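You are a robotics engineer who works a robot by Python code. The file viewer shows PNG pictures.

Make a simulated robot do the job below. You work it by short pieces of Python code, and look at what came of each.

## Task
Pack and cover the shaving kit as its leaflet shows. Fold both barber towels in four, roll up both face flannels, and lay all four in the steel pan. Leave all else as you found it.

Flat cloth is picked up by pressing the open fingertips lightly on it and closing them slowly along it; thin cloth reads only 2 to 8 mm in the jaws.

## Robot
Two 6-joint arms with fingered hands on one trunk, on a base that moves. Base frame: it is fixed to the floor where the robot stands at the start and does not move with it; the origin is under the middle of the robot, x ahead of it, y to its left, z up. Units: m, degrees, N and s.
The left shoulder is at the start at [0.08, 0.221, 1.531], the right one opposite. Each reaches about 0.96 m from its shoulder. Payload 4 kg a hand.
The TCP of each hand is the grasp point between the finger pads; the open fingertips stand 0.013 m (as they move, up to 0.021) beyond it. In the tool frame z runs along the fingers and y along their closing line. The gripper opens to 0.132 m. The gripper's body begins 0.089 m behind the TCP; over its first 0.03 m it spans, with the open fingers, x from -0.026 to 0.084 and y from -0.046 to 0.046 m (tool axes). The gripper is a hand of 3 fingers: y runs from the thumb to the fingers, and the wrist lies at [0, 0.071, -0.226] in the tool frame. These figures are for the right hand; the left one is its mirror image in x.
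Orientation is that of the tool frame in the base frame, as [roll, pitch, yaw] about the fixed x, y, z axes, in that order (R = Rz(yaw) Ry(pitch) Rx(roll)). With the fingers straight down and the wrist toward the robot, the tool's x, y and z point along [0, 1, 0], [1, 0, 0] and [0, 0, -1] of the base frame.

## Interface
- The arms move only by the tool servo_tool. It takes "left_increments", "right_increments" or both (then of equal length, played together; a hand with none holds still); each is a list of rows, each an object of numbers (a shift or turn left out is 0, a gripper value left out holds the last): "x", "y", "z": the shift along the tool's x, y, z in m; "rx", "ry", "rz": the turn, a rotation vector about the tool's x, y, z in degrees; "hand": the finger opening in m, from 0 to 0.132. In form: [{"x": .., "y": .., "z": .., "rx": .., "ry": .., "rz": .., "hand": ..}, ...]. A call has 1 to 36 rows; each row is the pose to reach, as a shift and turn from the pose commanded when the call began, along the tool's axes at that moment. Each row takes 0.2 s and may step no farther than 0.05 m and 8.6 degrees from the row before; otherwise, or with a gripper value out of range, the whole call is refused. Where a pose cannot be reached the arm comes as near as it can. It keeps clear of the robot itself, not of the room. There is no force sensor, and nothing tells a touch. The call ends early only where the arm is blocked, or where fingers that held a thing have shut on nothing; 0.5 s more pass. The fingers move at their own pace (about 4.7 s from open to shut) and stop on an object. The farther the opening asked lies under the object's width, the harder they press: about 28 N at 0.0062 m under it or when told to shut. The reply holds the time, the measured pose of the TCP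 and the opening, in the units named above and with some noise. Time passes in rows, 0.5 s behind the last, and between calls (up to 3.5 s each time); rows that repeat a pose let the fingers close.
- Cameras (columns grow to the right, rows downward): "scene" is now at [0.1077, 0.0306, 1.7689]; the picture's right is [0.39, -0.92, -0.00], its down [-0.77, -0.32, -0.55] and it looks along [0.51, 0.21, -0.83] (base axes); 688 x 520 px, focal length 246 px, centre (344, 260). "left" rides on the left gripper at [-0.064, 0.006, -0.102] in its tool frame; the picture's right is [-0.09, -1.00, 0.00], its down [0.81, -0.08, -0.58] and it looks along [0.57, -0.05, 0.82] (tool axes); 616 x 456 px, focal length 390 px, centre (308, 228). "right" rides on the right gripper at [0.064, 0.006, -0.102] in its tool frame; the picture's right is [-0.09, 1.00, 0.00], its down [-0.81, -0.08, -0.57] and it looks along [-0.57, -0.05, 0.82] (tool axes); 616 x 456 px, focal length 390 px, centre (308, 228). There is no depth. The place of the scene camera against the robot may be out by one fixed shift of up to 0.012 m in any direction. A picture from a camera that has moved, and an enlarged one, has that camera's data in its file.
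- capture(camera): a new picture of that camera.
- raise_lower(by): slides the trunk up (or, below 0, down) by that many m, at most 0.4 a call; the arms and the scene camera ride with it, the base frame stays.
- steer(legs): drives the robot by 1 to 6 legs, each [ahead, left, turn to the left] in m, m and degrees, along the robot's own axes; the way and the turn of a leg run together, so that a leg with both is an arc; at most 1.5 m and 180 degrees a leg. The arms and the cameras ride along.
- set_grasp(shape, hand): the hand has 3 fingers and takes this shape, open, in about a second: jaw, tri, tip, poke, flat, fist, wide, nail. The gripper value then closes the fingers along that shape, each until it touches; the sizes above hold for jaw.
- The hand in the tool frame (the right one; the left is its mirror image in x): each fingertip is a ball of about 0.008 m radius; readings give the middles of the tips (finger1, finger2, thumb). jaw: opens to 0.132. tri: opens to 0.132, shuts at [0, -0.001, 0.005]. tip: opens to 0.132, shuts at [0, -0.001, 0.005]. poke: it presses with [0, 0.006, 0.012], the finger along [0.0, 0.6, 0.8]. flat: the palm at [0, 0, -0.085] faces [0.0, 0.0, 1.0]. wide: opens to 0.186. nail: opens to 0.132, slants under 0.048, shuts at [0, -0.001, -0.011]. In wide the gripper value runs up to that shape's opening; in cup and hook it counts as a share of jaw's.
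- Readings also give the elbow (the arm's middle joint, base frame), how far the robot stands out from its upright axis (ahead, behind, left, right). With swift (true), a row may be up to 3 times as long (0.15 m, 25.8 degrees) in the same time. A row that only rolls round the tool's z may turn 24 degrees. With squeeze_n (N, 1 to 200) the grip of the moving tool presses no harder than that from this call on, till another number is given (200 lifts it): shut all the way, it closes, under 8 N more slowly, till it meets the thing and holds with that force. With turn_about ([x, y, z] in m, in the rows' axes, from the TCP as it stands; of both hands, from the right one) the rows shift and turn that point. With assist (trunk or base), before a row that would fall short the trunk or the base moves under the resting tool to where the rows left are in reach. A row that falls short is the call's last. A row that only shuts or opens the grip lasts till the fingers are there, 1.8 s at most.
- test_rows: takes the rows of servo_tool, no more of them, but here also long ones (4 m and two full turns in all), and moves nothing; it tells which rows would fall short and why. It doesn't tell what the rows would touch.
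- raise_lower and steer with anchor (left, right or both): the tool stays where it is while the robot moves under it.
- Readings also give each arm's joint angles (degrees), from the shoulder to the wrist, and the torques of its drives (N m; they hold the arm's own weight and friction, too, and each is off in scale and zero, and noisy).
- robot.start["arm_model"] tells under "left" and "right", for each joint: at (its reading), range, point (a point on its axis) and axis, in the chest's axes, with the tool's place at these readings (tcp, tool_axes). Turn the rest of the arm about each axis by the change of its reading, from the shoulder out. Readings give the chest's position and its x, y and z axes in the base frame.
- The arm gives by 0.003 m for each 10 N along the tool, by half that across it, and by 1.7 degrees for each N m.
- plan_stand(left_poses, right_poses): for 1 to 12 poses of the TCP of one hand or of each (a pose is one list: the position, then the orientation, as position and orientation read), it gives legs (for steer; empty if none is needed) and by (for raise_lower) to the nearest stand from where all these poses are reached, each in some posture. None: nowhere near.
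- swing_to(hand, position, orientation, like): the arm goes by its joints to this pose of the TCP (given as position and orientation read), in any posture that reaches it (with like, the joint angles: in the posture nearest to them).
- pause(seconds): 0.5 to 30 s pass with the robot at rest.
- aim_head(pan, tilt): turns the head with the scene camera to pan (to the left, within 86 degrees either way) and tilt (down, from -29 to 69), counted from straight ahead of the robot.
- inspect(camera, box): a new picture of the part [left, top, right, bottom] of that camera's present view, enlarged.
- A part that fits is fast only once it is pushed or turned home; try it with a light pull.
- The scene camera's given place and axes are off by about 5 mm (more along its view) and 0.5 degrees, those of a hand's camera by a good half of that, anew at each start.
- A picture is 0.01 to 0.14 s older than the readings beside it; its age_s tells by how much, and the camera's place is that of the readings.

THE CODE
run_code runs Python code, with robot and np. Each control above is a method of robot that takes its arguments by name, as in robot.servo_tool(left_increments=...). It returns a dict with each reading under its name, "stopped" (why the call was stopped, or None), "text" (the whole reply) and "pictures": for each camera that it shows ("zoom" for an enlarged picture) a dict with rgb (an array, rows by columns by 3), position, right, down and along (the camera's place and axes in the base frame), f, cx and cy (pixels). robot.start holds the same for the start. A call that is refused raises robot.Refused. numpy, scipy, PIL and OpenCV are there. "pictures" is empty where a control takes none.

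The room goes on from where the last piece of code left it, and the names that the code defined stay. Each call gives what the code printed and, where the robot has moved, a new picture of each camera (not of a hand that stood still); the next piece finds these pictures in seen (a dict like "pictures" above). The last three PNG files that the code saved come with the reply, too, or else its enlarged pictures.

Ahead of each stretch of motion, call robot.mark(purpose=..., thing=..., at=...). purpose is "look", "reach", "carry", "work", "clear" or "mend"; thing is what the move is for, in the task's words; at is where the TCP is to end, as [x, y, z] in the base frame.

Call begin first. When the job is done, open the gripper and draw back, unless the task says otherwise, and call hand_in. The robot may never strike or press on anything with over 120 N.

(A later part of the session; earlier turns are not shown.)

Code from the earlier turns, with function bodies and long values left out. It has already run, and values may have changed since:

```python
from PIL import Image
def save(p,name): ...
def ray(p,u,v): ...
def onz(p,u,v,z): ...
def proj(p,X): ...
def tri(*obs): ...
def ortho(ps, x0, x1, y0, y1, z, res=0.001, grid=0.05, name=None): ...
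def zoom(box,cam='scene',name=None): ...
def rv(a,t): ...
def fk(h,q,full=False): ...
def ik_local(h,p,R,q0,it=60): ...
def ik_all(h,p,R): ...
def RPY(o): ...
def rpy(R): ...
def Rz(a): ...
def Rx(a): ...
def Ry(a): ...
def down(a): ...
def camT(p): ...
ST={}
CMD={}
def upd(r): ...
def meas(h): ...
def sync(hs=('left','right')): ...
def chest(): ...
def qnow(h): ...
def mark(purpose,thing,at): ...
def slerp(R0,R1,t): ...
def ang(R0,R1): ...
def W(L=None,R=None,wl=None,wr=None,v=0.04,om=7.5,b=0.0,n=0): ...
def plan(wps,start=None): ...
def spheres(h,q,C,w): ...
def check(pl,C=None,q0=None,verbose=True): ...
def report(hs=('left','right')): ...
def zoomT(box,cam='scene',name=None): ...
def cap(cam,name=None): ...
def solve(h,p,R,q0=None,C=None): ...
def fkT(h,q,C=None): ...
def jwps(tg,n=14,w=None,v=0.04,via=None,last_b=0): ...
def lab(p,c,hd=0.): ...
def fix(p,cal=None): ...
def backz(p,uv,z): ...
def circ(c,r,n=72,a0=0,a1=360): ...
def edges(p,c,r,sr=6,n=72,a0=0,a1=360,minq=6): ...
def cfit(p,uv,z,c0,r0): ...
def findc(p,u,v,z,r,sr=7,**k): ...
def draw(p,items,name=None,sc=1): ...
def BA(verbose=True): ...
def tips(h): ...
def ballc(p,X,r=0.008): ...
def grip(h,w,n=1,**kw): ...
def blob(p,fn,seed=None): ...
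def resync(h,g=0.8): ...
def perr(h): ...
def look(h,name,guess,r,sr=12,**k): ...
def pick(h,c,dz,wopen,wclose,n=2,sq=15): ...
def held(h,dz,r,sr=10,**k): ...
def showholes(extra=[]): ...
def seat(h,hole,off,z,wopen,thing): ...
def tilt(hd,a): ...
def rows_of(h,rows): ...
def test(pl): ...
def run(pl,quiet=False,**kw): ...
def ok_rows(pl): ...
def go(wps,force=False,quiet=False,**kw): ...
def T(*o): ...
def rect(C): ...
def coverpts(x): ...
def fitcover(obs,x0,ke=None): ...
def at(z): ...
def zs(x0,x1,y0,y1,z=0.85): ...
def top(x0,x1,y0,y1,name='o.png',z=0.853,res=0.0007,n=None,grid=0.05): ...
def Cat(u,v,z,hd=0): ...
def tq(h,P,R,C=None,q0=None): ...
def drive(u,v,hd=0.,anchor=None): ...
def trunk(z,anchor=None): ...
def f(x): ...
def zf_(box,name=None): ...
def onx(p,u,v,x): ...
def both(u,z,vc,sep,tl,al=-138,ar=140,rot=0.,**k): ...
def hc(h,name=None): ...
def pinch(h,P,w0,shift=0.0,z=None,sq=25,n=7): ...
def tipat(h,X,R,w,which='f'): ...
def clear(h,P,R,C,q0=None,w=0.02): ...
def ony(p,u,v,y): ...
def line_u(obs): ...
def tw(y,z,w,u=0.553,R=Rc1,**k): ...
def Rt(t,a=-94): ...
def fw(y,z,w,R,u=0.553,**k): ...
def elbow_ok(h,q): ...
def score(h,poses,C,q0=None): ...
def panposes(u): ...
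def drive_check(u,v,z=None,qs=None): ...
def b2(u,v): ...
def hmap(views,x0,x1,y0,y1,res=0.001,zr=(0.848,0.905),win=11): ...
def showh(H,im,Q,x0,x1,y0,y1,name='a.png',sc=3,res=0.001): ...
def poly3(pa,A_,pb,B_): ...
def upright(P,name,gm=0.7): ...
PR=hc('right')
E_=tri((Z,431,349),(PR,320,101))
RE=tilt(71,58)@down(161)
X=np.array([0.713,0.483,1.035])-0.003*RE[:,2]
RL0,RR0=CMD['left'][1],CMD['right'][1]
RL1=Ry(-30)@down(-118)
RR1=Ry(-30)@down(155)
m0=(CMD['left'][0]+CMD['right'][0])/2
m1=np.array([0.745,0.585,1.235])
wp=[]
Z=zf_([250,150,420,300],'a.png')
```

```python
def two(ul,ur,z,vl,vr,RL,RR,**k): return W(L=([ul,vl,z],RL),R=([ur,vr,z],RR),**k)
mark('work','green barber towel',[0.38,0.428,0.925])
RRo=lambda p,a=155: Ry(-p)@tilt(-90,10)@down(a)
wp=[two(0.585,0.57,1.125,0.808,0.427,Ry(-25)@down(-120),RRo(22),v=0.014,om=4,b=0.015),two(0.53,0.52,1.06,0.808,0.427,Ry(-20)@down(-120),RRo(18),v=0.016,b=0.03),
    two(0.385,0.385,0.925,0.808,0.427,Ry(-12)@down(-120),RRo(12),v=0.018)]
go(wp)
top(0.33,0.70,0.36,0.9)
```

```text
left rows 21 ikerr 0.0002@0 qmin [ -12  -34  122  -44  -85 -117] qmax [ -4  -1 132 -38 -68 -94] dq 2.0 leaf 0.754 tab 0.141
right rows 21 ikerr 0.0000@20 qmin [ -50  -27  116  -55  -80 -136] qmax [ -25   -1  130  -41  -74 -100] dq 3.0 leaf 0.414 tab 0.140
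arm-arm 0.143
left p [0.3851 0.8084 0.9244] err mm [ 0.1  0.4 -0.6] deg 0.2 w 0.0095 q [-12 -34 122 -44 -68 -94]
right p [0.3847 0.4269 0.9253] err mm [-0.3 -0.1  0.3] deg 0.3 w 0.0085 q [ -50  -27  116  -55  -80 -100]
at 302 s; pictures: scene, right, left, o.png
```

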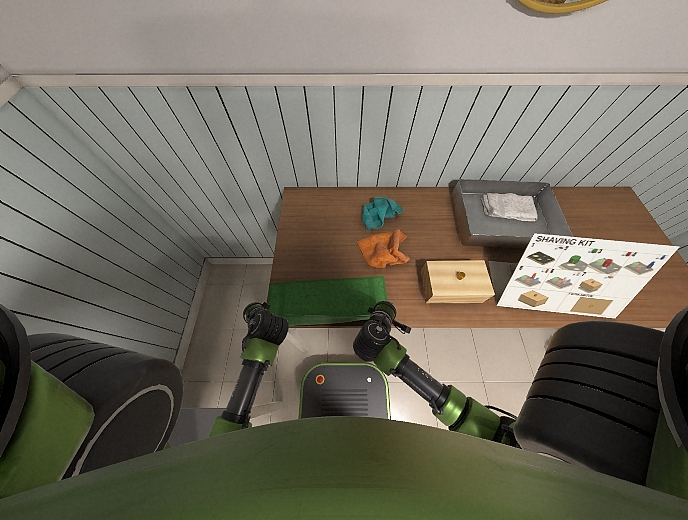

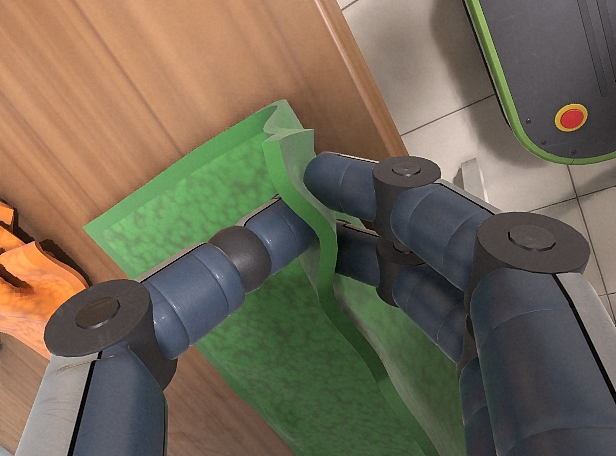

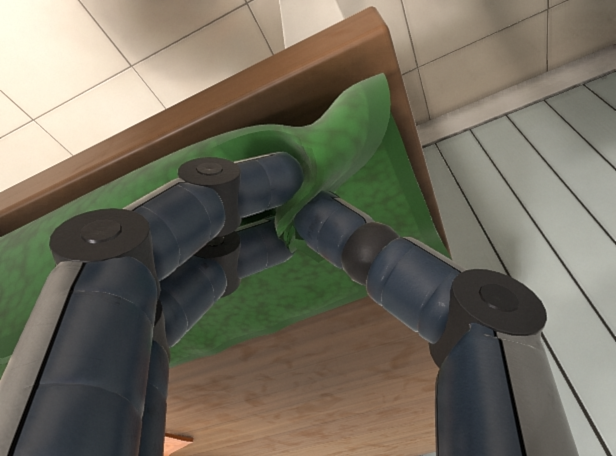

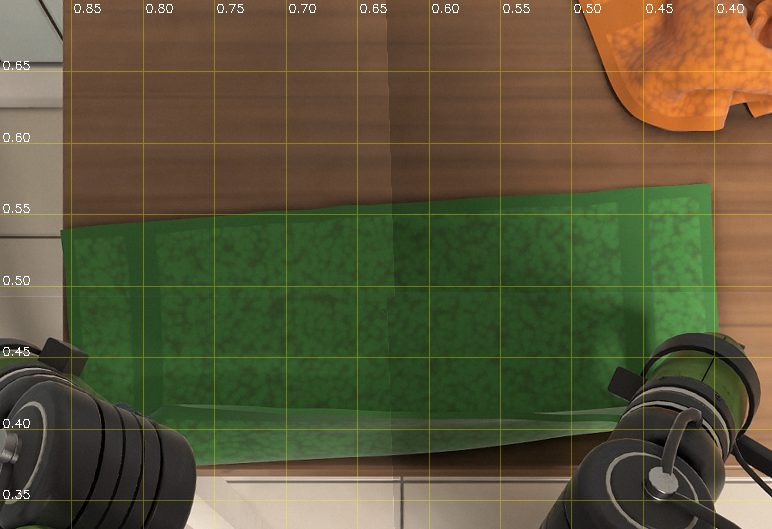

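```python
mark('work','green barber towel',[0.54,0.428,0.877])
wp=[W(L=([0.405,0.810,0.95],Ry(-10)@down(-115)),R=([0.42,0.427,0.955],RRo(10,158)),v=0.014,b=0.03),
    W(L=([0.475,0.812,0.945],Ry(-5)@down(-106)),R=([0.49,0.428,0.95],RRo(5,162)),v=0.016,b=0.03),
    W(L=([0.52,0.814,0.90],down(-97)),R=([0.532,0.429,0.90],RRo(0,166)),v=0.014,b=0.01),
    W(L=[0.527,0.815,0.876],R=[0.540,0.429,0.877],v=0.008)]
go(wp)
top(0.36,0.66,0.36,0.9);PL=hc('left');PR=hc('right')
```

```text
left rows 16 ikerr 0.0001@15 qmin [ -12  -33   89  -43  -91 -100] qmax [ -6  -1 123 -40 -71 -90] dq 4.0 leaf 0.717 tab 0.095
right rows 16 ikerr 0.0001@15 qmin [ -47  -26   91  -54  -79 -138] qmax [ -24   -3  118  -35  -62 -104] dq 4.0 leaf 0.382 tab 0.094
arm-arm 0.143
left p [0.5282 0.8157 0.8748] err mm [ 1.2  0.7 -1.2] deg 0.2 w 0.0092 q [ -6  -1  90 -40 -88 -90]
right p [0.5413 0.4295 0.8777] err mm [1.3 0.5 0.7] deg 0.1 w 0.0083 q [ -24   -4   92  -36  -62 -136]
at 306 s; pictures: scene, right, left, o.png
```

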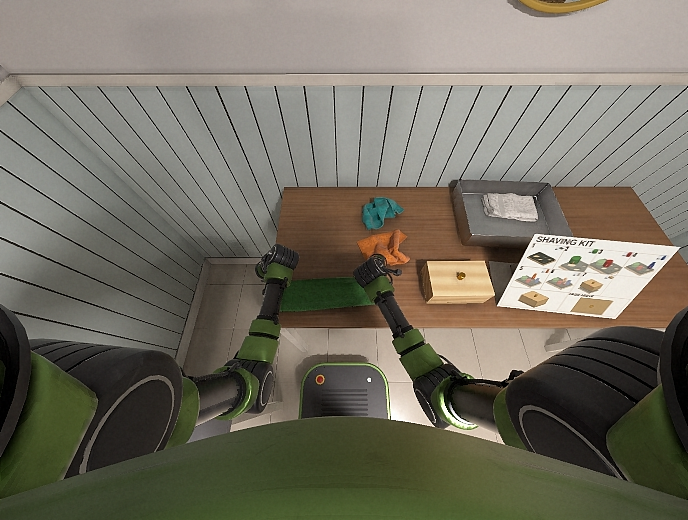

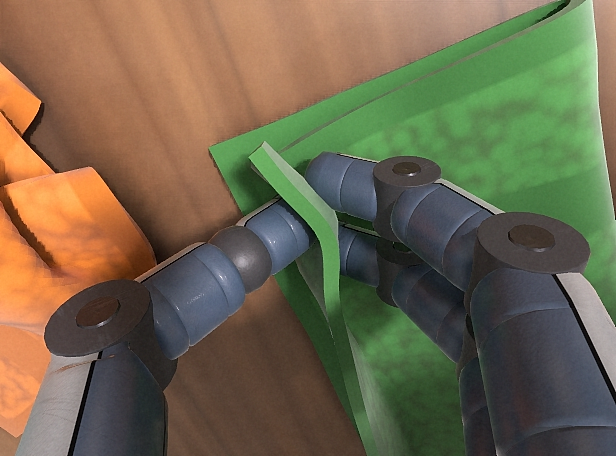

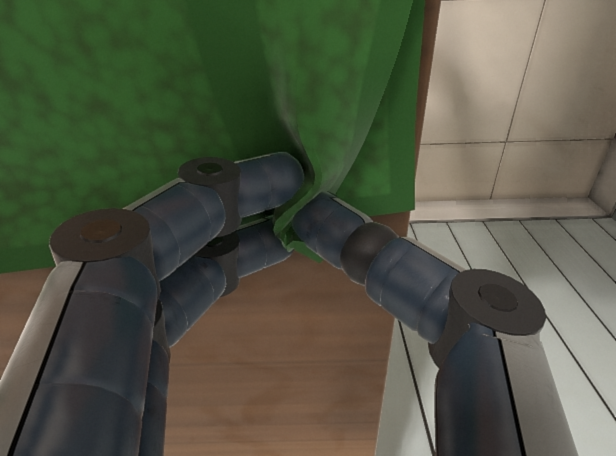

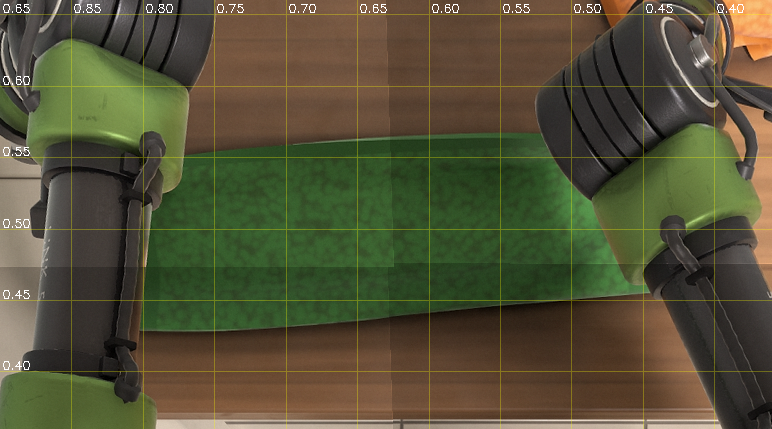

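```python
mark('mend','green barber towel',[0.527,0.429,0.877])
wp=[W(L=([0.475,0.813,0.95],Ry(-5)@down(-106)),R=([0.495,0.428,0.95],RRo(5,162)),v=0.022,b=0.03),
    W(L=([0.405,0.811,0.955],Ry(-10)@down(-113)),R=([0.432,0.427,0.955],RRo(10,158)),v=0.02),
    W(L=([0.47,0.812,0.94],Ry(-5)@down(-106)),R=([0.485,0.428,0.94],RRo(5,162)),v=0.018,b=0.03),
    W(L=([0.512,0.814,0.898],down(-97)),R=([0.521,0.429,0.898],RRo(0,166)),v=0.014,b=0.01),
    W(L=[0.518,0.815,0.874],R=[0.527,0.428,0.877],v=0.008)]
go(wp,quiet=True);report()
top(0.36,0.66,0.36,0.9)
```

```text
left p [0.5193 0.8152 0.8729] err mm [ 1.3  0.2 -1.1] deg 0.1 w 0.0092 q [ -6  -2  91 -40 -88 -90]
right p [0.5276 0.4283 0.8769] err mm [ 0.6  0.3 -0.1] deg 0.1 w 0.0083 q [ -25   -6   94  -36  -62 -135]
at 311 s; pictures: scene, right, left, o.png
```

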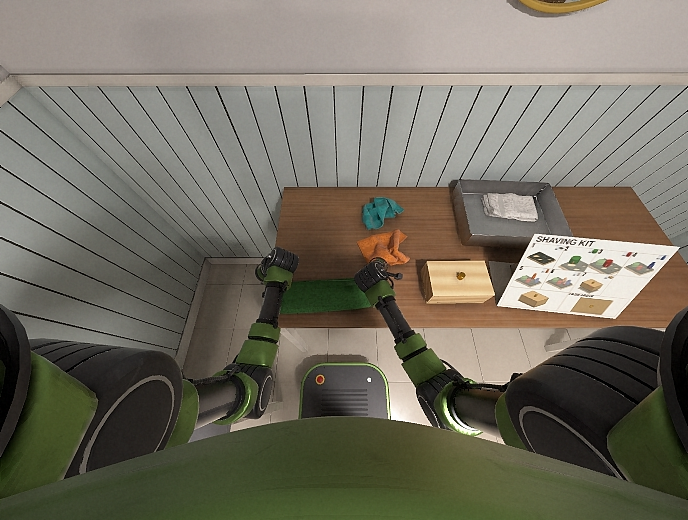

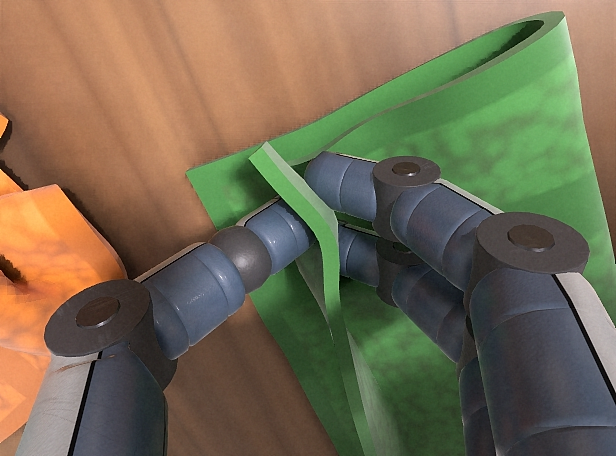

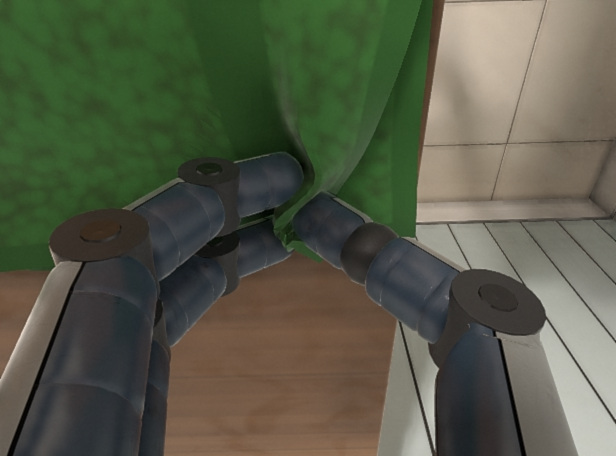

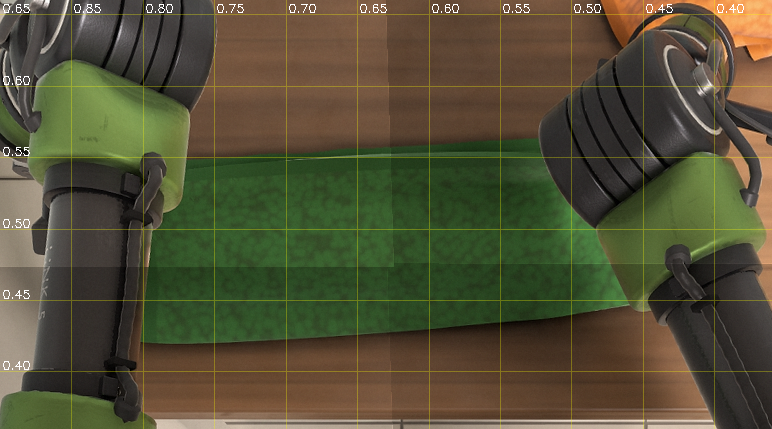

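```python
pl_,Rl_=CMD['left'];pr_,Rr_=CMD['right'];yr=Rr_[:,1].copy();yr[2]=0
mark('clear','green barber towel',[0.53,0.83,0.93])
go([W(L=pl_+[0.004,0.001,-0.004],n=2),W(L=pl_+[0.005,0,-0.004]-0.015*Rl_[:,1],R=pr_-0.022*yr,wl=0.034,wr=0.048,n=8)],quiet=True);report()
```

```text
left p [0.5269 0.8309 0.8702] err mm [2.1 1.  0.2] deg 0.2 w 0.037 q [ -3  -1  90 -40 -86 -92]
right p [0.5488 0.4228 0.8765] err mm [ 0.4  0.1 -0.5] deg 0.1 w 0.0473 q [ -23   -3   91  -35  -61 -137]
at 313 s; pictures: scene, right, left
```

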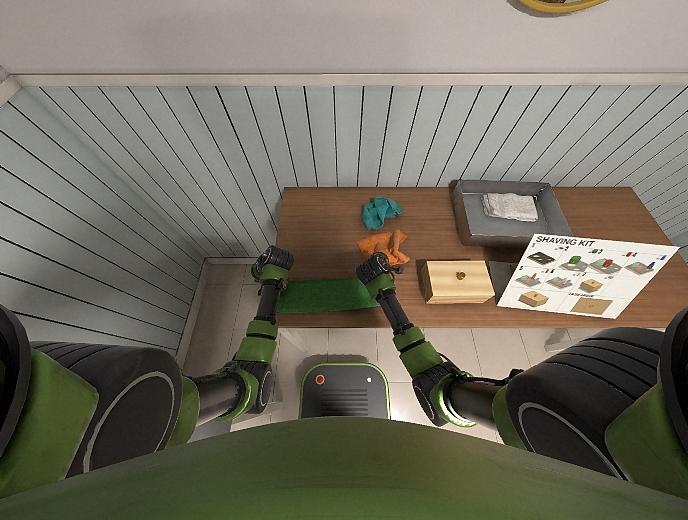

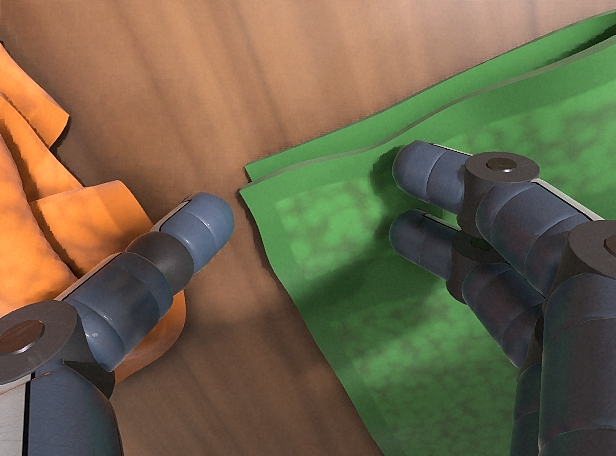

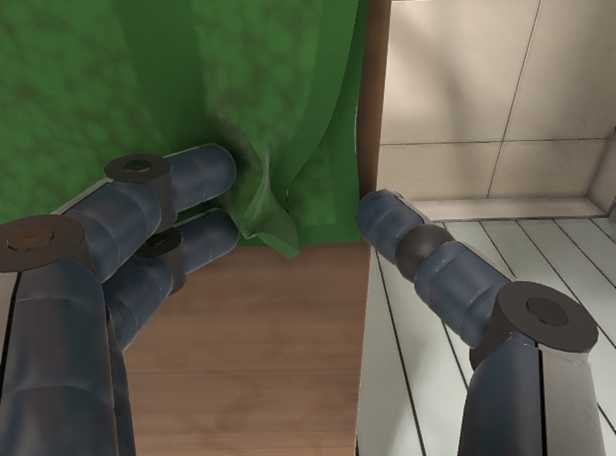

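```python
pl_,Rl_=CMD['left'];pr_,Rr_=CMD['right']
go([W(L=pl_+[0,0,0.025],R=pr_+[0,0,0.03],v=0.012,b=0.01),W(R=([0.56,0.33,1.06],Ry(-15)@down(128)),wr=0.038,v=0.03)],quiet=True)
PL=hc('left');z=zoom([170,100,400,280],'left');g=np.asarray(z['rgb']).astype(float);Image.fromarray((255*(g/255)**0.65).astype(np.uint8)).save('a.png')
top(0.36,0.66,0.36,0.9)
```

```text
at 316 s; pictures: scene, right, left, a.png, o.png
```

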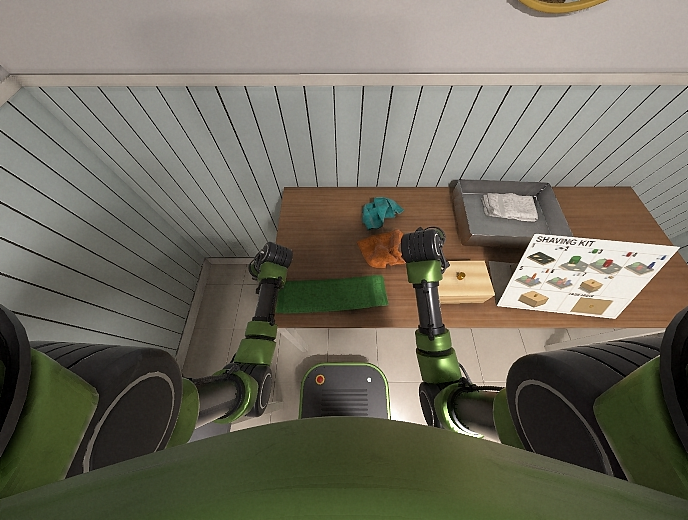

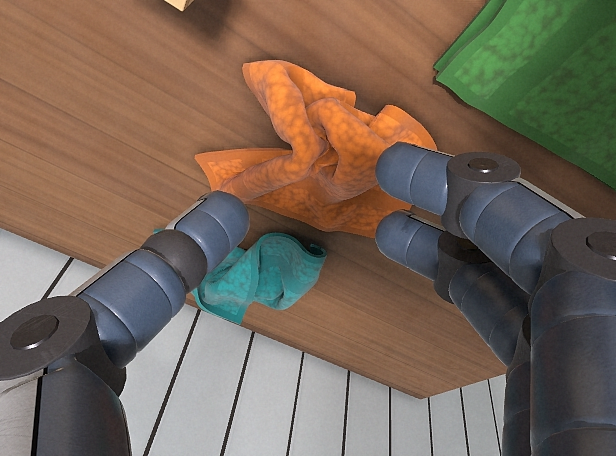

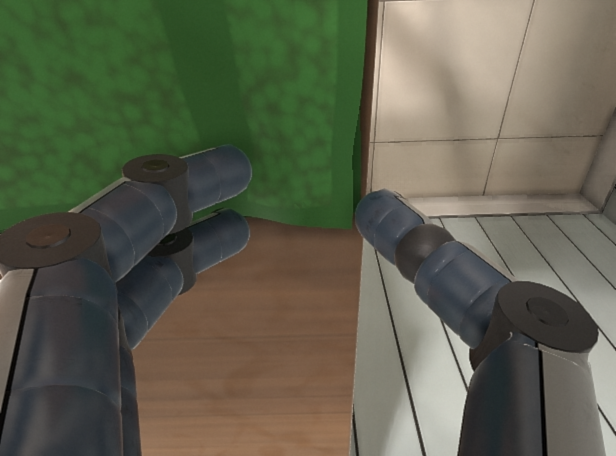

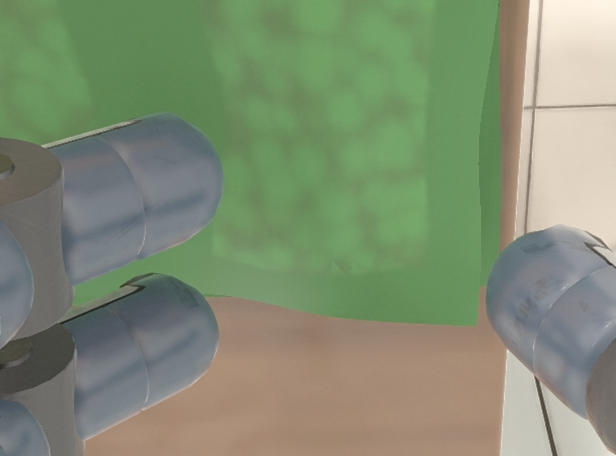

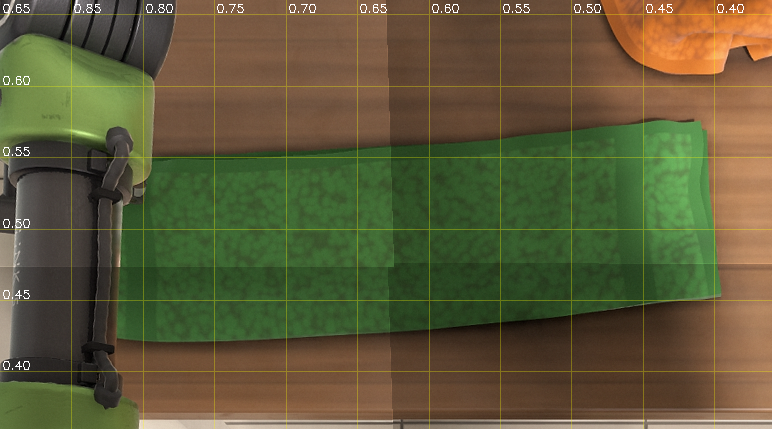

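```python
poses=[(tipat('left',[0.483,0.847,0.8635],Rt(58,-89),0.07),Rt(58,-89)),([0.483,0.874,0.858],Rt(66,-89)),([0.486,0.82,0.97],Rt(35,-92)),([0.492,0.70,1.03],Ry(-8)@Rt(10,-98)),([0.50,0.58,1.0],Ry(-8)@Rt(0,-97)),([0.506,0.50,0.93],Rt(-5,-88)),([0.508,0.48,0.882],Rt(-12,-85)),([0.51,0.45,0.885],Rt(-12,-85))]
for C in [(0.07,0.42,1.48),(0.07,0.40,1.50),(0.10,0.40,1.50),(0.10,0.36,1.48),(0.12,0.38,1.50)]:
    print(C,[tq('left',P,R,Cat(*C)) for P,R in poses])
```

```text
(0.07, 0.42, 1.48) [([49, 27, 43, 12, -84, -141], 0.0), ([51, 31, 36, 16, -88, -143], 0.0), ([36, 8, 102, -4, -107, -130], 0.0), ([5, -5, 129, -30, -106, -114], 0.0), ([-23, -3, 120, -46, -114, -92], 0.0), ([-33, 8, 95, -44, -115, -73], 0.052), ([-37, 13, 78, -44, -115, -62], 0.046), ([-40, 16, 73, -42, -115, -59], 0.055)]
(0.07, 0.4, 1.5) [([51, 38, 19, 12, -71, -145], 0.0), ([52, 36, 25, 16, -82, -146], 0.009), ([38, 9, 97, -4, -103, -131], 0.0), ([9, -6, 126, -28, -101, -115], 0.0), ([-19, -5, 118, -45, -109, -91], 0.0), ([-30, 6, 93, -43, -115, -73], 0.027), ([-35, 11, 76, -44, -115, -61], 0.023), ([-38, 15, 72, -42, -115, -58], 0.033)]
(0.1, 0.4, 1.5) [([53, 29, 35, 11, -79, -146], 0.0), ([55, 35, 25, 15, -82, -149], 0.0), ([41, 6, 101, -4, -104, -134], 0.0), ([10, -11, 130, -28, -101, -116], 0.0), ([-21, -10, 122, -45, -110, -90], 0.0), ([-33, 2, 98, -43, -115, -72], 0.04), ([-37, 7, 81, -43, -115, -60], 0.039), ([-40, 11, 78, -41, -115, -57], 0.051)]
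(0.1, 0.36, 1.48) [([56, 37, 24, 10, -77, -149], 0.0), ([57, 39, 22, 14, -84, -150], 0.008), ([45, 10, 99, -4, -106, -138], 0.0), ([18, -8, 131, -25, -101, -123], 0.0), ([-14, -11, 127, -44, -108, -98], 0.0), ([-27, -1, 104, -45, -115, -79], 0.034), ([-32, 3, 89, -47, -115, -67], 0.038), ([-36, 6, 87, -45, -115, -64], 0.054)]
(0.12, 0.38, 1.5) [([57, 31, 32, 10, -78, -149], 0.0), ([58, 40, 15, 14, -78, -153], 0.0), ([45, 5, 102, -4, -103, -138], 0.0), ([15, -13, 133, -26, -98, -119], 0.0), ([-19, -14, 126, -44, -108, -91], 0.0), ([-32, -2, 103, -43, -115, -73], 0.038), ([-36, 3, 87, -44, -115, -61], 0.041), ([-40, 6, 84, -42, -115, -58], 0.056)]
at 316 s; pictures: none, as the robot has not moved
```

```python
import inspect as _i
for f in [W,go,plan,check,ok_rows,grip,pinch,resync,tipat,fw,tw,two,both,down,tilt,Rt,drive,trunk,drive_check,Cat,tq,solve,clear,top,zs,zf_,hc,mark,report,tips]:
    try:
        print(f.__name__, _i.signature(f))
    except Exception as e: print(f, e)
report()
top(0.35,1.05,0.0,0.95)
```

```text
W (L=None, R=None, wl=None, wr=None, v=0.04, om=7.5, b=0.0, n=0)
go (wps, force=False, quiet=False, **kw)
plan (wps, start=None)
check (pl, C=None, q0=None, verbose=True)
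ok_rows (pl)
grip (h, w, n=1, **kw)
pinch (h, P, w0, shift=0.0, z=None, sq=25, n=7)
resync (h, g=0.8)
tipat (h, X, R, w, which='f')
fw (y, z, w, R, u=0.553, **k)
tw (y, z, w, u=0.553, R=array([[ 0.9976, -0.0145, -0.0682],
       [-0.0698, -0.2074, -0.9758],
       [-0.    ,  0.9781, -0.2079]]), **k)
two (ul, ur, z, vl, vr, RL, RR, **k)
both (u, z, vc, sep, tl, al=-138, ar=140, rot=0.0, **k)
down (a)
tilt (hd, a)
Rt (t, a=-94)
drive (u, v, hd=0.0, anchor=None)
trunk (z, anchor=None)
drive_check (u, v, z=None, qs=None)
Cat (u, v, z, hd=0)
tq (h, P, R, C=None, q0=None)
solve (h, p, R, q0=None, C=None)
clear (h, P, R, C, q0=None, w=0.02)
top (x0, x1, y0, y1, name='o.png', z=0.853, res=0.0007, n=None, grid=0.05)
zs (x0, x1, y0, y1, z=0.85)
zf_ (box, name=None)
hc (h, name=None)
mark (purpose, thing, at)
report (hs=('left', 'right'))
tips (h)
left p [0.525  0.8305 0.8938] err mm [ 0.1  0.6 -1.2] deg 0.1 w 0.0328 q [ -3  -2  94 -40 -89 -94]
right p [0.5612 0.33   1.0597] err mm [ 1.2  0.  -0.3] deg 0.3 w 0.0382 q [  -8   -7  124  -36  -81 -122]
at 316 s; pictures: o.png
```

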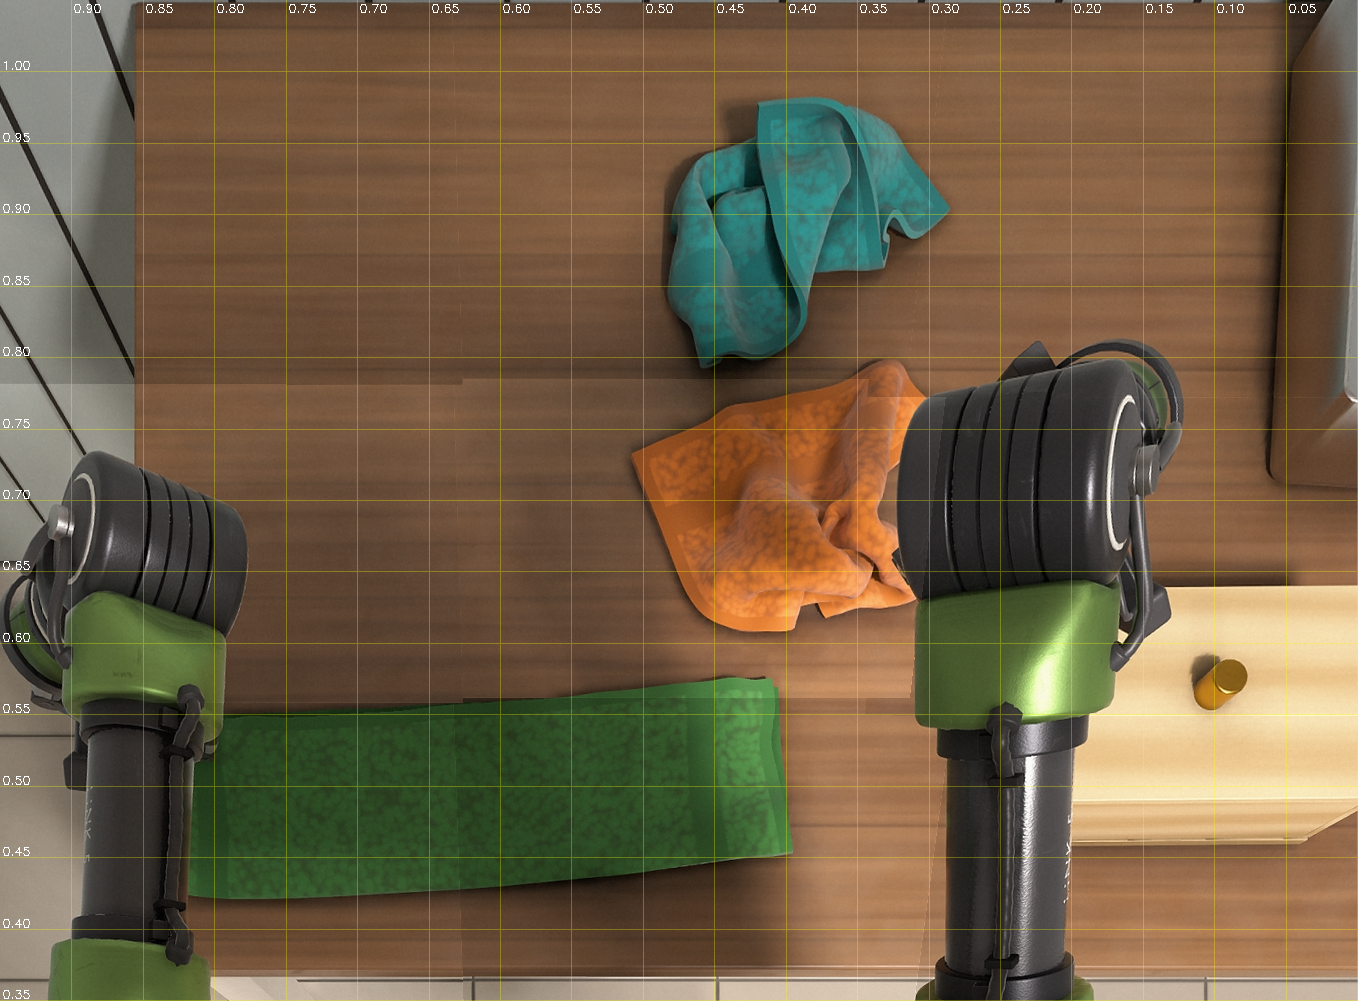

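```python
import inspect as _i
u0=0.485
def Pf(y,z,w,R,u=u0): return tipat('left',np.array([u,y,z]),R,w,'f')
def Pt(y,z,w,R,u=u0): return tipat('left',np.array([u,y,z]),R,w,'t')
print(Pf(0.81,0.8635,0.07,Rt(57,-89)))
print(tq('left',np.array([u0,0.83,0.9]),Rt(57,-89),Cat(0.07,0.56,1.52)))
print(solve('left',np.array([u0,0.83,0.9]),Rt(57,-89),C=Cat(0.07,0.56,1.52)))
print(clear('left',np.array([u0,0.83,0.9]),Rt(57,-89),Cat(0.07,0.56,1.52)))
print(fw(0.81,0.8635,0.07,Rt(57,-89),u=u0))
print(robot.start['arm_model']['left'])
```

```text
[0.4845 0.8376 0.8302]
([31, 2, 83, 15, -94, -120], 0.0)
(array([  30.8178,    2.223 ,   83.0811,   14.6602,  -93.9336, -119.8915]), 2.341324347193254e-05)
(array([  30.8178,    2.2257,   83.0761,   14.6607,  -93.9317, -119.8908]), 4.093001968412731e-06, np.float64(0.8362517032256183))
{'left': (array([0.4845, 0.8376, 0.8302]), array([[ 0.9998,  0.0095,  0.0146],
       [ 0.0175, -0.5446, -0.8385],
       [ 0.    ,  0.8387, -0.5446]])), 'right': None, 'wleft': 0.07, 'wright': None, 'v': 0.04, 'om': 7.5, 'b': 0.0, 'n': 0}
{'at': [40.81, 31.89, 0.0, 53.99, -27.74, -115.43, -46.21], 'range': [[-107.0, 107.0], [-66.0, 124.0], [0.0, 0.0], [2.0, 147.0], [-164.0, 164.0], [-115.0, 115.0], [-172.0, 172.0]], 'point': [[0.0757, 0.2208, 0.104], [0.076, 0.2208, 0.0003], [0.1212, 0.2596, -0.0951], [0.2511, 0.3713, -0.2975], [0.3318, 0.4409, -0.343], [0.5074, 0.5925, -0.3593], [0.4626, 0.5925, -0.413]], 'axis': [[-0.0026, 0.0, 1.0], [0.6535, -0.7569, 0.0017], [0.0, 0.0, 0.0], [0.6535, -0.7569, 0.0017], [-0.7552, -0.6518, 0.0699], [0.5543, -0.6918, -0.4629], [0.6404, -0.0008, 0.768]], 'slides': [False, False, False, False, False, False, False], 'tcp': [0.4374, 0.5927, -0.5851], 'tool_axes': [[0.0002, 1.0, 0.0008], [1.0, -0.0002, 0.0031], [0.0031, 0.0008, -1.0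]]}
at 316 s; pictures: none, as the robot has not moved
```

```python
a=-89
poses=[('press',Pf(0.81,0.8635,0.07,Rt(57,a)),Rt(57,a)),
('hook1',Pt(0.882,0.803,0.07,Rt(78,a)),Rt(78,a)),
('clamp',np.array([u0,0.88,0.861]),Rt(78,a)),
('up1',np.array([u0,0.93,0.97]),Rt(55,a)),
('up2',np.array([u0,0.95,1.10]),Rt(25,a)),
('top',np.array([u0,0.85,1.09]),Rt(10,a)),
('dn',np.array([u0+0.01,0.73,0.99]),Rt(-3,a)),
('end',np.array([u0+0.02,0.70,0.875]),Rt(-8,a))]
for st in [(0.07,0.56,1.52),(0.07,0.56,1.47),(0.0,0.56,1.50),(0.0,0.56,1.54),(0.07,0.48,1.52),(0.02,0.5,1.52)]:
    C=Cat(*st);q0=None;print(st)
    for n,P,R in poses:
        q,e=solve('left',P,R,q0 if q0 is not None else [30,2,83,15,-94,-120],C=C);q0=q
        print('   ',n,q.round().astype(int),round(e,3))
```

```text
(0.07, 0.56, 1.52)
    press [  32    6   66   15  -82 -124] 0.0
    hook1 [  42   28   23   28  -79 -144] 0.0
    clamp [  42   23   34   27  -86 -140] 0.0
    up1 [  41   10   86   12 -106 -128] 0.0
    up2 [  31    9  118  -15 -115 -128] 0.027
    top [   6    1  126  -35 -115 -115] 0.028
    dn [ -21    0  108  -45 -115  -86] 0.016
    end [ -27    4   82  -43 -108  -68] 0.0
(0.07, 0.56, 1.47)
    press [  32    4   78   14  -91 -122] 0.0
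    hook1 [  42   17   51   28  -95 -135] 0.0
    clamp [  42   16   56   28  -98 -134] 0.0
    up1 [  41   10   94   12 -114 -126] 0.0
    up2 [  31   14  122  -17 -115 -131] 0.085
    top [   6    7  131  -39 -115 -122] 0.081
    dn [ -21    2  114  -49 -115  -94] 0.055
    end [ -27    3   91  -46 -114  -74] 0.0
(0.0, 0.56, 1.5)
    press [  27   16   56   15  -81 -120] 0.0
    hook1 [  37   33   22   30  -80 -137] 0.017
    clamp [  37   33   23   30  -82 -137] 0.008
    up1 [  36   19   77   13 -105 -123] 0.0
    up2 [  26   19  108  -16 -115 -124] 0.031
    top [   5   13  116  -35 -115 -115] 0.036
    dn [ -18   10   98  -46 -115  -90] 0.007
    end [ -23   14   73  -45 -105  -71] 0.0
(0.0, 0.56, 1.54)
    press [  27   21   41   16  -71 -123] 0.0
    hook1 [  37   38    7   30  -71 -142] 0.045
    clamp [  37   38    7   30  -72 -142] 0.036
    up1 [  51  124    2   97 -115 -172] 1.112
    up2 [  57  124    2  122 -100 -172] 1.166
    top [  51  124    2  130  -69 -172] 1.285
    dn [  40  124    2  104  -40 -172] 1.298
    end [  36  124    2   62  -52 -172] 1.205
(0.07, 0.48, 1.52)
    press [  41   15   54   13  -81 -133] 0.0
    hook1 [  49   33   20   23  -82 -147] 0.033
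    clamp [  49   34   20   24  -84 -147] 0.025
    up1 [  48   19   74   10 -104 -136] 0.0
    up2 [  40   15  109  -13 -115 -135] 0.0
    top [  19    4  123  -31 -113 -124] 0.0
    dn [  -9   -3  111  -45 -109  -95] 0.0
    end [ -16   -1   87  -46 -100  -76] 0.0
(0.02, 0.5, 1.52)
    press [  35   21   45   14  -76 -128] 0.0
    hook1 [  43   38   11   27  -76 -144] 0.046
    clamp [  44   39   11   27  -77 -144] 0.038
    up1 [  58  124    2   99 -115 -172] 1.098
    up2 [  64  124    2  118 -103 -172] 1.109
    top [  60  124    2  129  -81 -172] 1.233
    dn [  50  124    2  122  -52 -172] 1.346
    end [  45  124    2   86  -41 -172] 1.3
at 316 s; pictures: none, as the robot has not moved
```

```python
def slabclear(pl,h='left'):
    "least clearance of thumb tip and finger tips from the table's left edge and apron"
    out=[]
    for p,R,w in pl[h]:
        t=p+R@np.array([0,-(w/2+0.008),0.004]);f=p+R@np.array([0,(w/2+0.008),0.005])
        def d(x):
            a=np.hypot(max(x[1]-0.857,0),max(0.823-x[2],x[2]-0.85,0));b=np.hypot(max(x[1]-0.84,0),max(x[2]-0.823,0))
            return min(a,b)-0.008
        out.append([t[1],t[2],d(t),f[1],f[2],d(f)])
    return np.array(out)
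a=-89;u0=0.485
R57=Rt(57,a)
wp=[fw(0.836,0.908,0.06,Rt(42,a),u=u0+0.008,b=0.015),fw(0.830,0.883,0.07,R57,u=u0,b=0.008,v=0.015),fw(0.811,0.873,0.07,R57,u=u0,v=0.012),fw(0.810,0.8635,0.07,R57,u=u0,v=0.005)]
pl=plan(wp);print(slabclear(pl).round(3));print(check(pl),ok_rows(pl))
```

```text
[[0.862 0.886 0.029 0.809 0.892 0.034]
 [0.869 0.882 0.026 0.813 0.894 0.036]
 [0.876 0.876 0.024 0.817 0.897 0.039]
 [0.882 0.871 0.024 0.822 0.9   0.042]
 [0.887 0.865 0.026 0.828 0.904 0.046]
 [0.892 0.859 0.028 0.834 0.907 0.049]
 [0.889 0.845 0.024 0.834 0.901 0.043]
 [0.884 0.829 0.019 0.832 0.892 0.034]
 [0.878 0.813 0.015 0.829 0.884 0.026]
 [0.868 0.807 0.012 0.821 0.878 0.02 ]
 [0.859 0.801 0.011 0.811 0.873 0.015]
 [0.858 0.797 0.01  0.811 0.868 0.01 ]
 [0.858 0.792 0.01  0.81  0.864 0.006]]
left rows 13 ikerr 0.0002@9 qmin [   2   -2   66  -33  -89 -125] qmax [ 34   7  96  15 -81 -98] dq 7.0 leaf 0.767 tab -0.003
arm-arm 0.312
True True
at 316 s; pictures: scene
```

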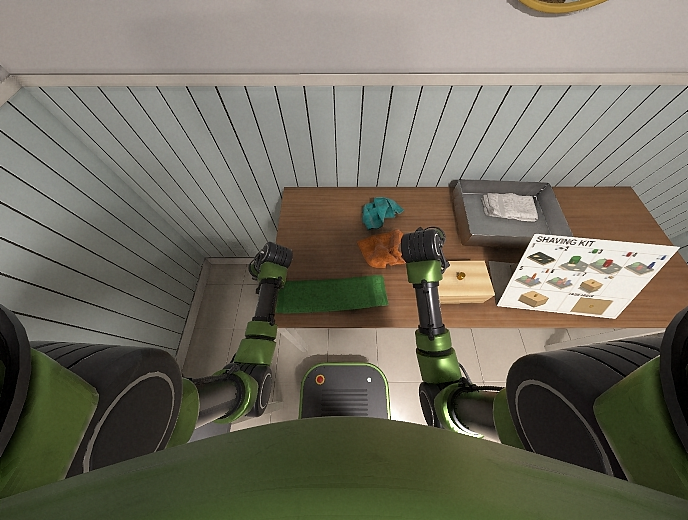

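```python
mark('reach','green barber towel',wp[-1]['left'][0])
go(wp)
wd=[fw(0.847,0.8635,0.07,R57,u=u0,v=0.008)]
mark('work','green barber towel',wd[-1]['left'][0])
go(wd,quiet=True);report(['left'])
top(0.38,0.62,0.35,0.98,res=0.0006)
H=hc('left');upright(H,'h.png')
```

```text
left rows 13 ikerr 0.0002@9 qmin [   2   -2   66  -33  -89 -125] qmax [ 34   7  96  15 -81 -98] dq 7.0 leaf 0.767 tab -0.003
arm-arm 0.312
left p [0.4852 0.8386 0.83  ] err mm [ 0.7  1.  -0.2] deg 0.4 w 0.0707 q [  32    6   66   15  -82 -125]
left p [0.4846 0.875  0.8294] err mm [ 0.1  0.4 -0.8] deg 0.3 w 0.0703 q [  36   10   62   14  -82 -129]
at 321 s; pictures: scene, left, o.png, h.png
```

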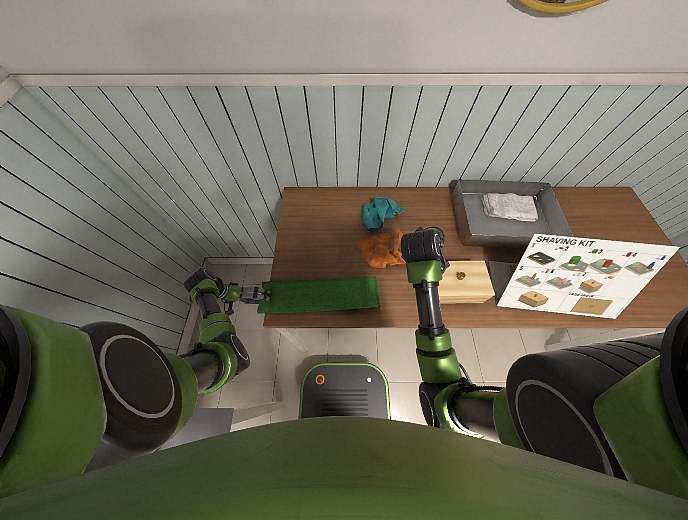

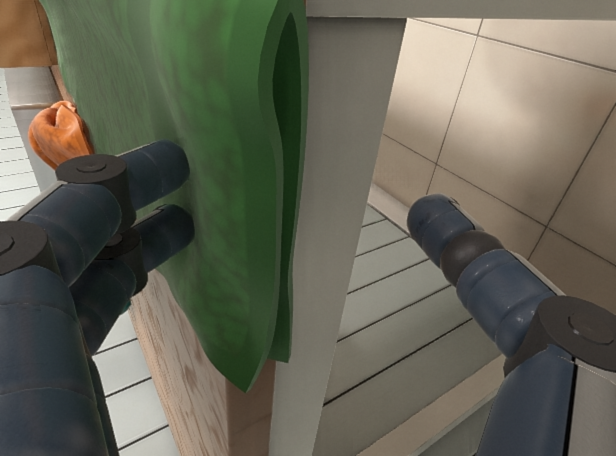

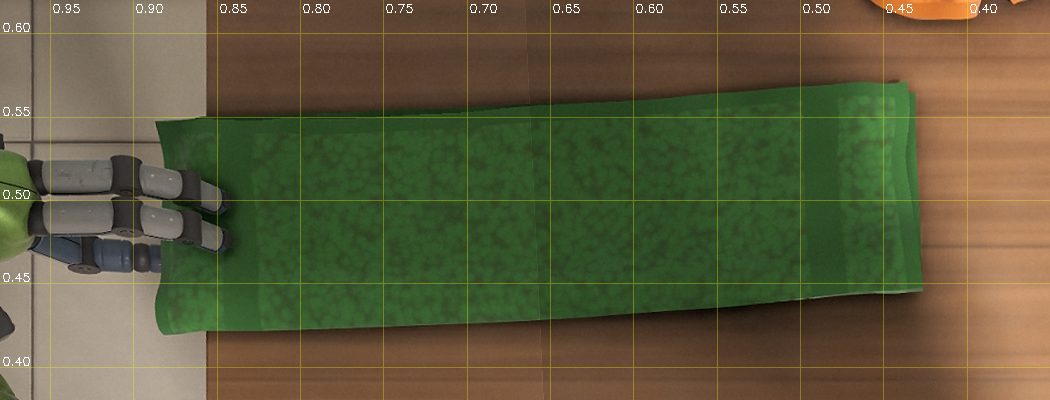

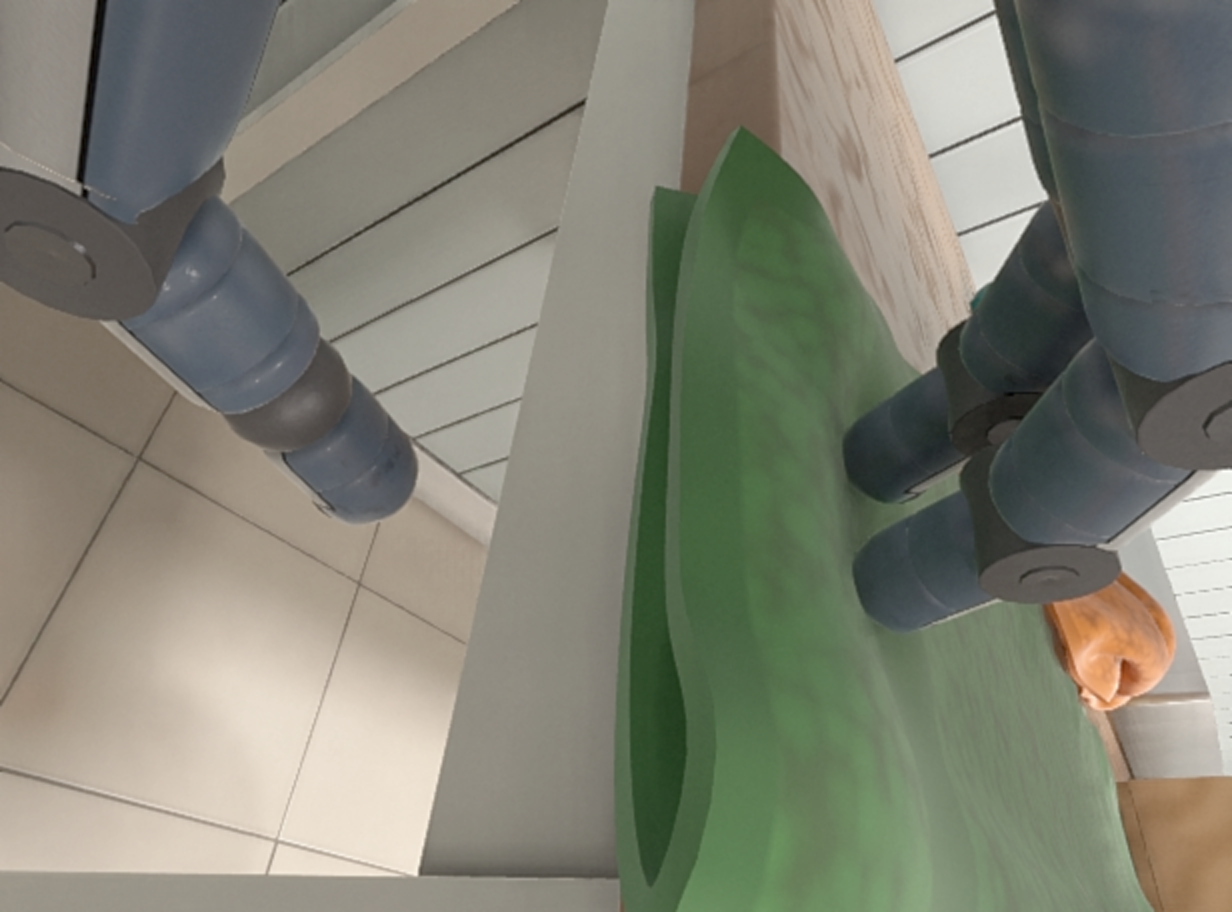

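```python
R72=Rt(72,a);R78=Rt(78,a)
wp=[fw(0.852,0.8635,0.07,R57,u=u0,v=0.006),tw(0.886,0.802,0.07,u=u0,R=Rt(70,a),v=0.015,b=0.004),tw(0.869,0.812,0.062,u=u0,R=R72,v=0.012),tw(0.869,0.828,0.046,u=u0,R=R78,v=0.008),tw(0.871,0.843,0.026,u=u0,R=R78,v=0.006)]
pl=plan(wp);print(slabclear(pl).round(3))
mark('reach','green barber towel',wp[-1]['left'][0])
go(wp)
grip('left',0.0,n=2,squeeze_n=25);report(['left'])
top(0.38,0.62,0.35,0.98,res=0.0006)
H=hc('left');upright(H,'h.png')
```

```text
[[0.9   0.792 0.045 0.852 0.864 0.006]
 [0.894 0.796 0.038 0.853 0.872 0.014]
 [0.888 0.801 0.03  0.855 0.88  0.022]
 [0.879 0.806 0.02  0.851 0.884 0.026]
 [0.869 0.812 0.008 0.844 0.886 0.028]
 [0.869 0.82  0.004 0.85  0.887 0.029]
 [0.869 0.828 0.004 0.855 0.888 0.03 ]
 [0.87  0.836 0.005 0.858 0.886 0.028]
 [0.871 0.843 0.006 0.861 0.884 0.026]]
left rows 9 ikerr 0.0001@4 qmin [  37   11   38   14  -87 -139] qmax [  41   21   60   28  -81 -129] dq 7.0 leaf 0.866 tab -0.013
arm-arm 0.332
left p [0.4854 0.8713 0.8633] err mm [ 0.4  0.7 -1.1] deg 0.2 w 0.0305 q [  42   20   40   28  -88 -139]
left p [0.4854 0.8711 0.8633] err mm [ 0.4  0.6 -1.1] deg 0.2 w 0.0 q [  42   20   40   28  -88 -139]
at 326 s; pictures: scene, left, o.png, h.png
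```

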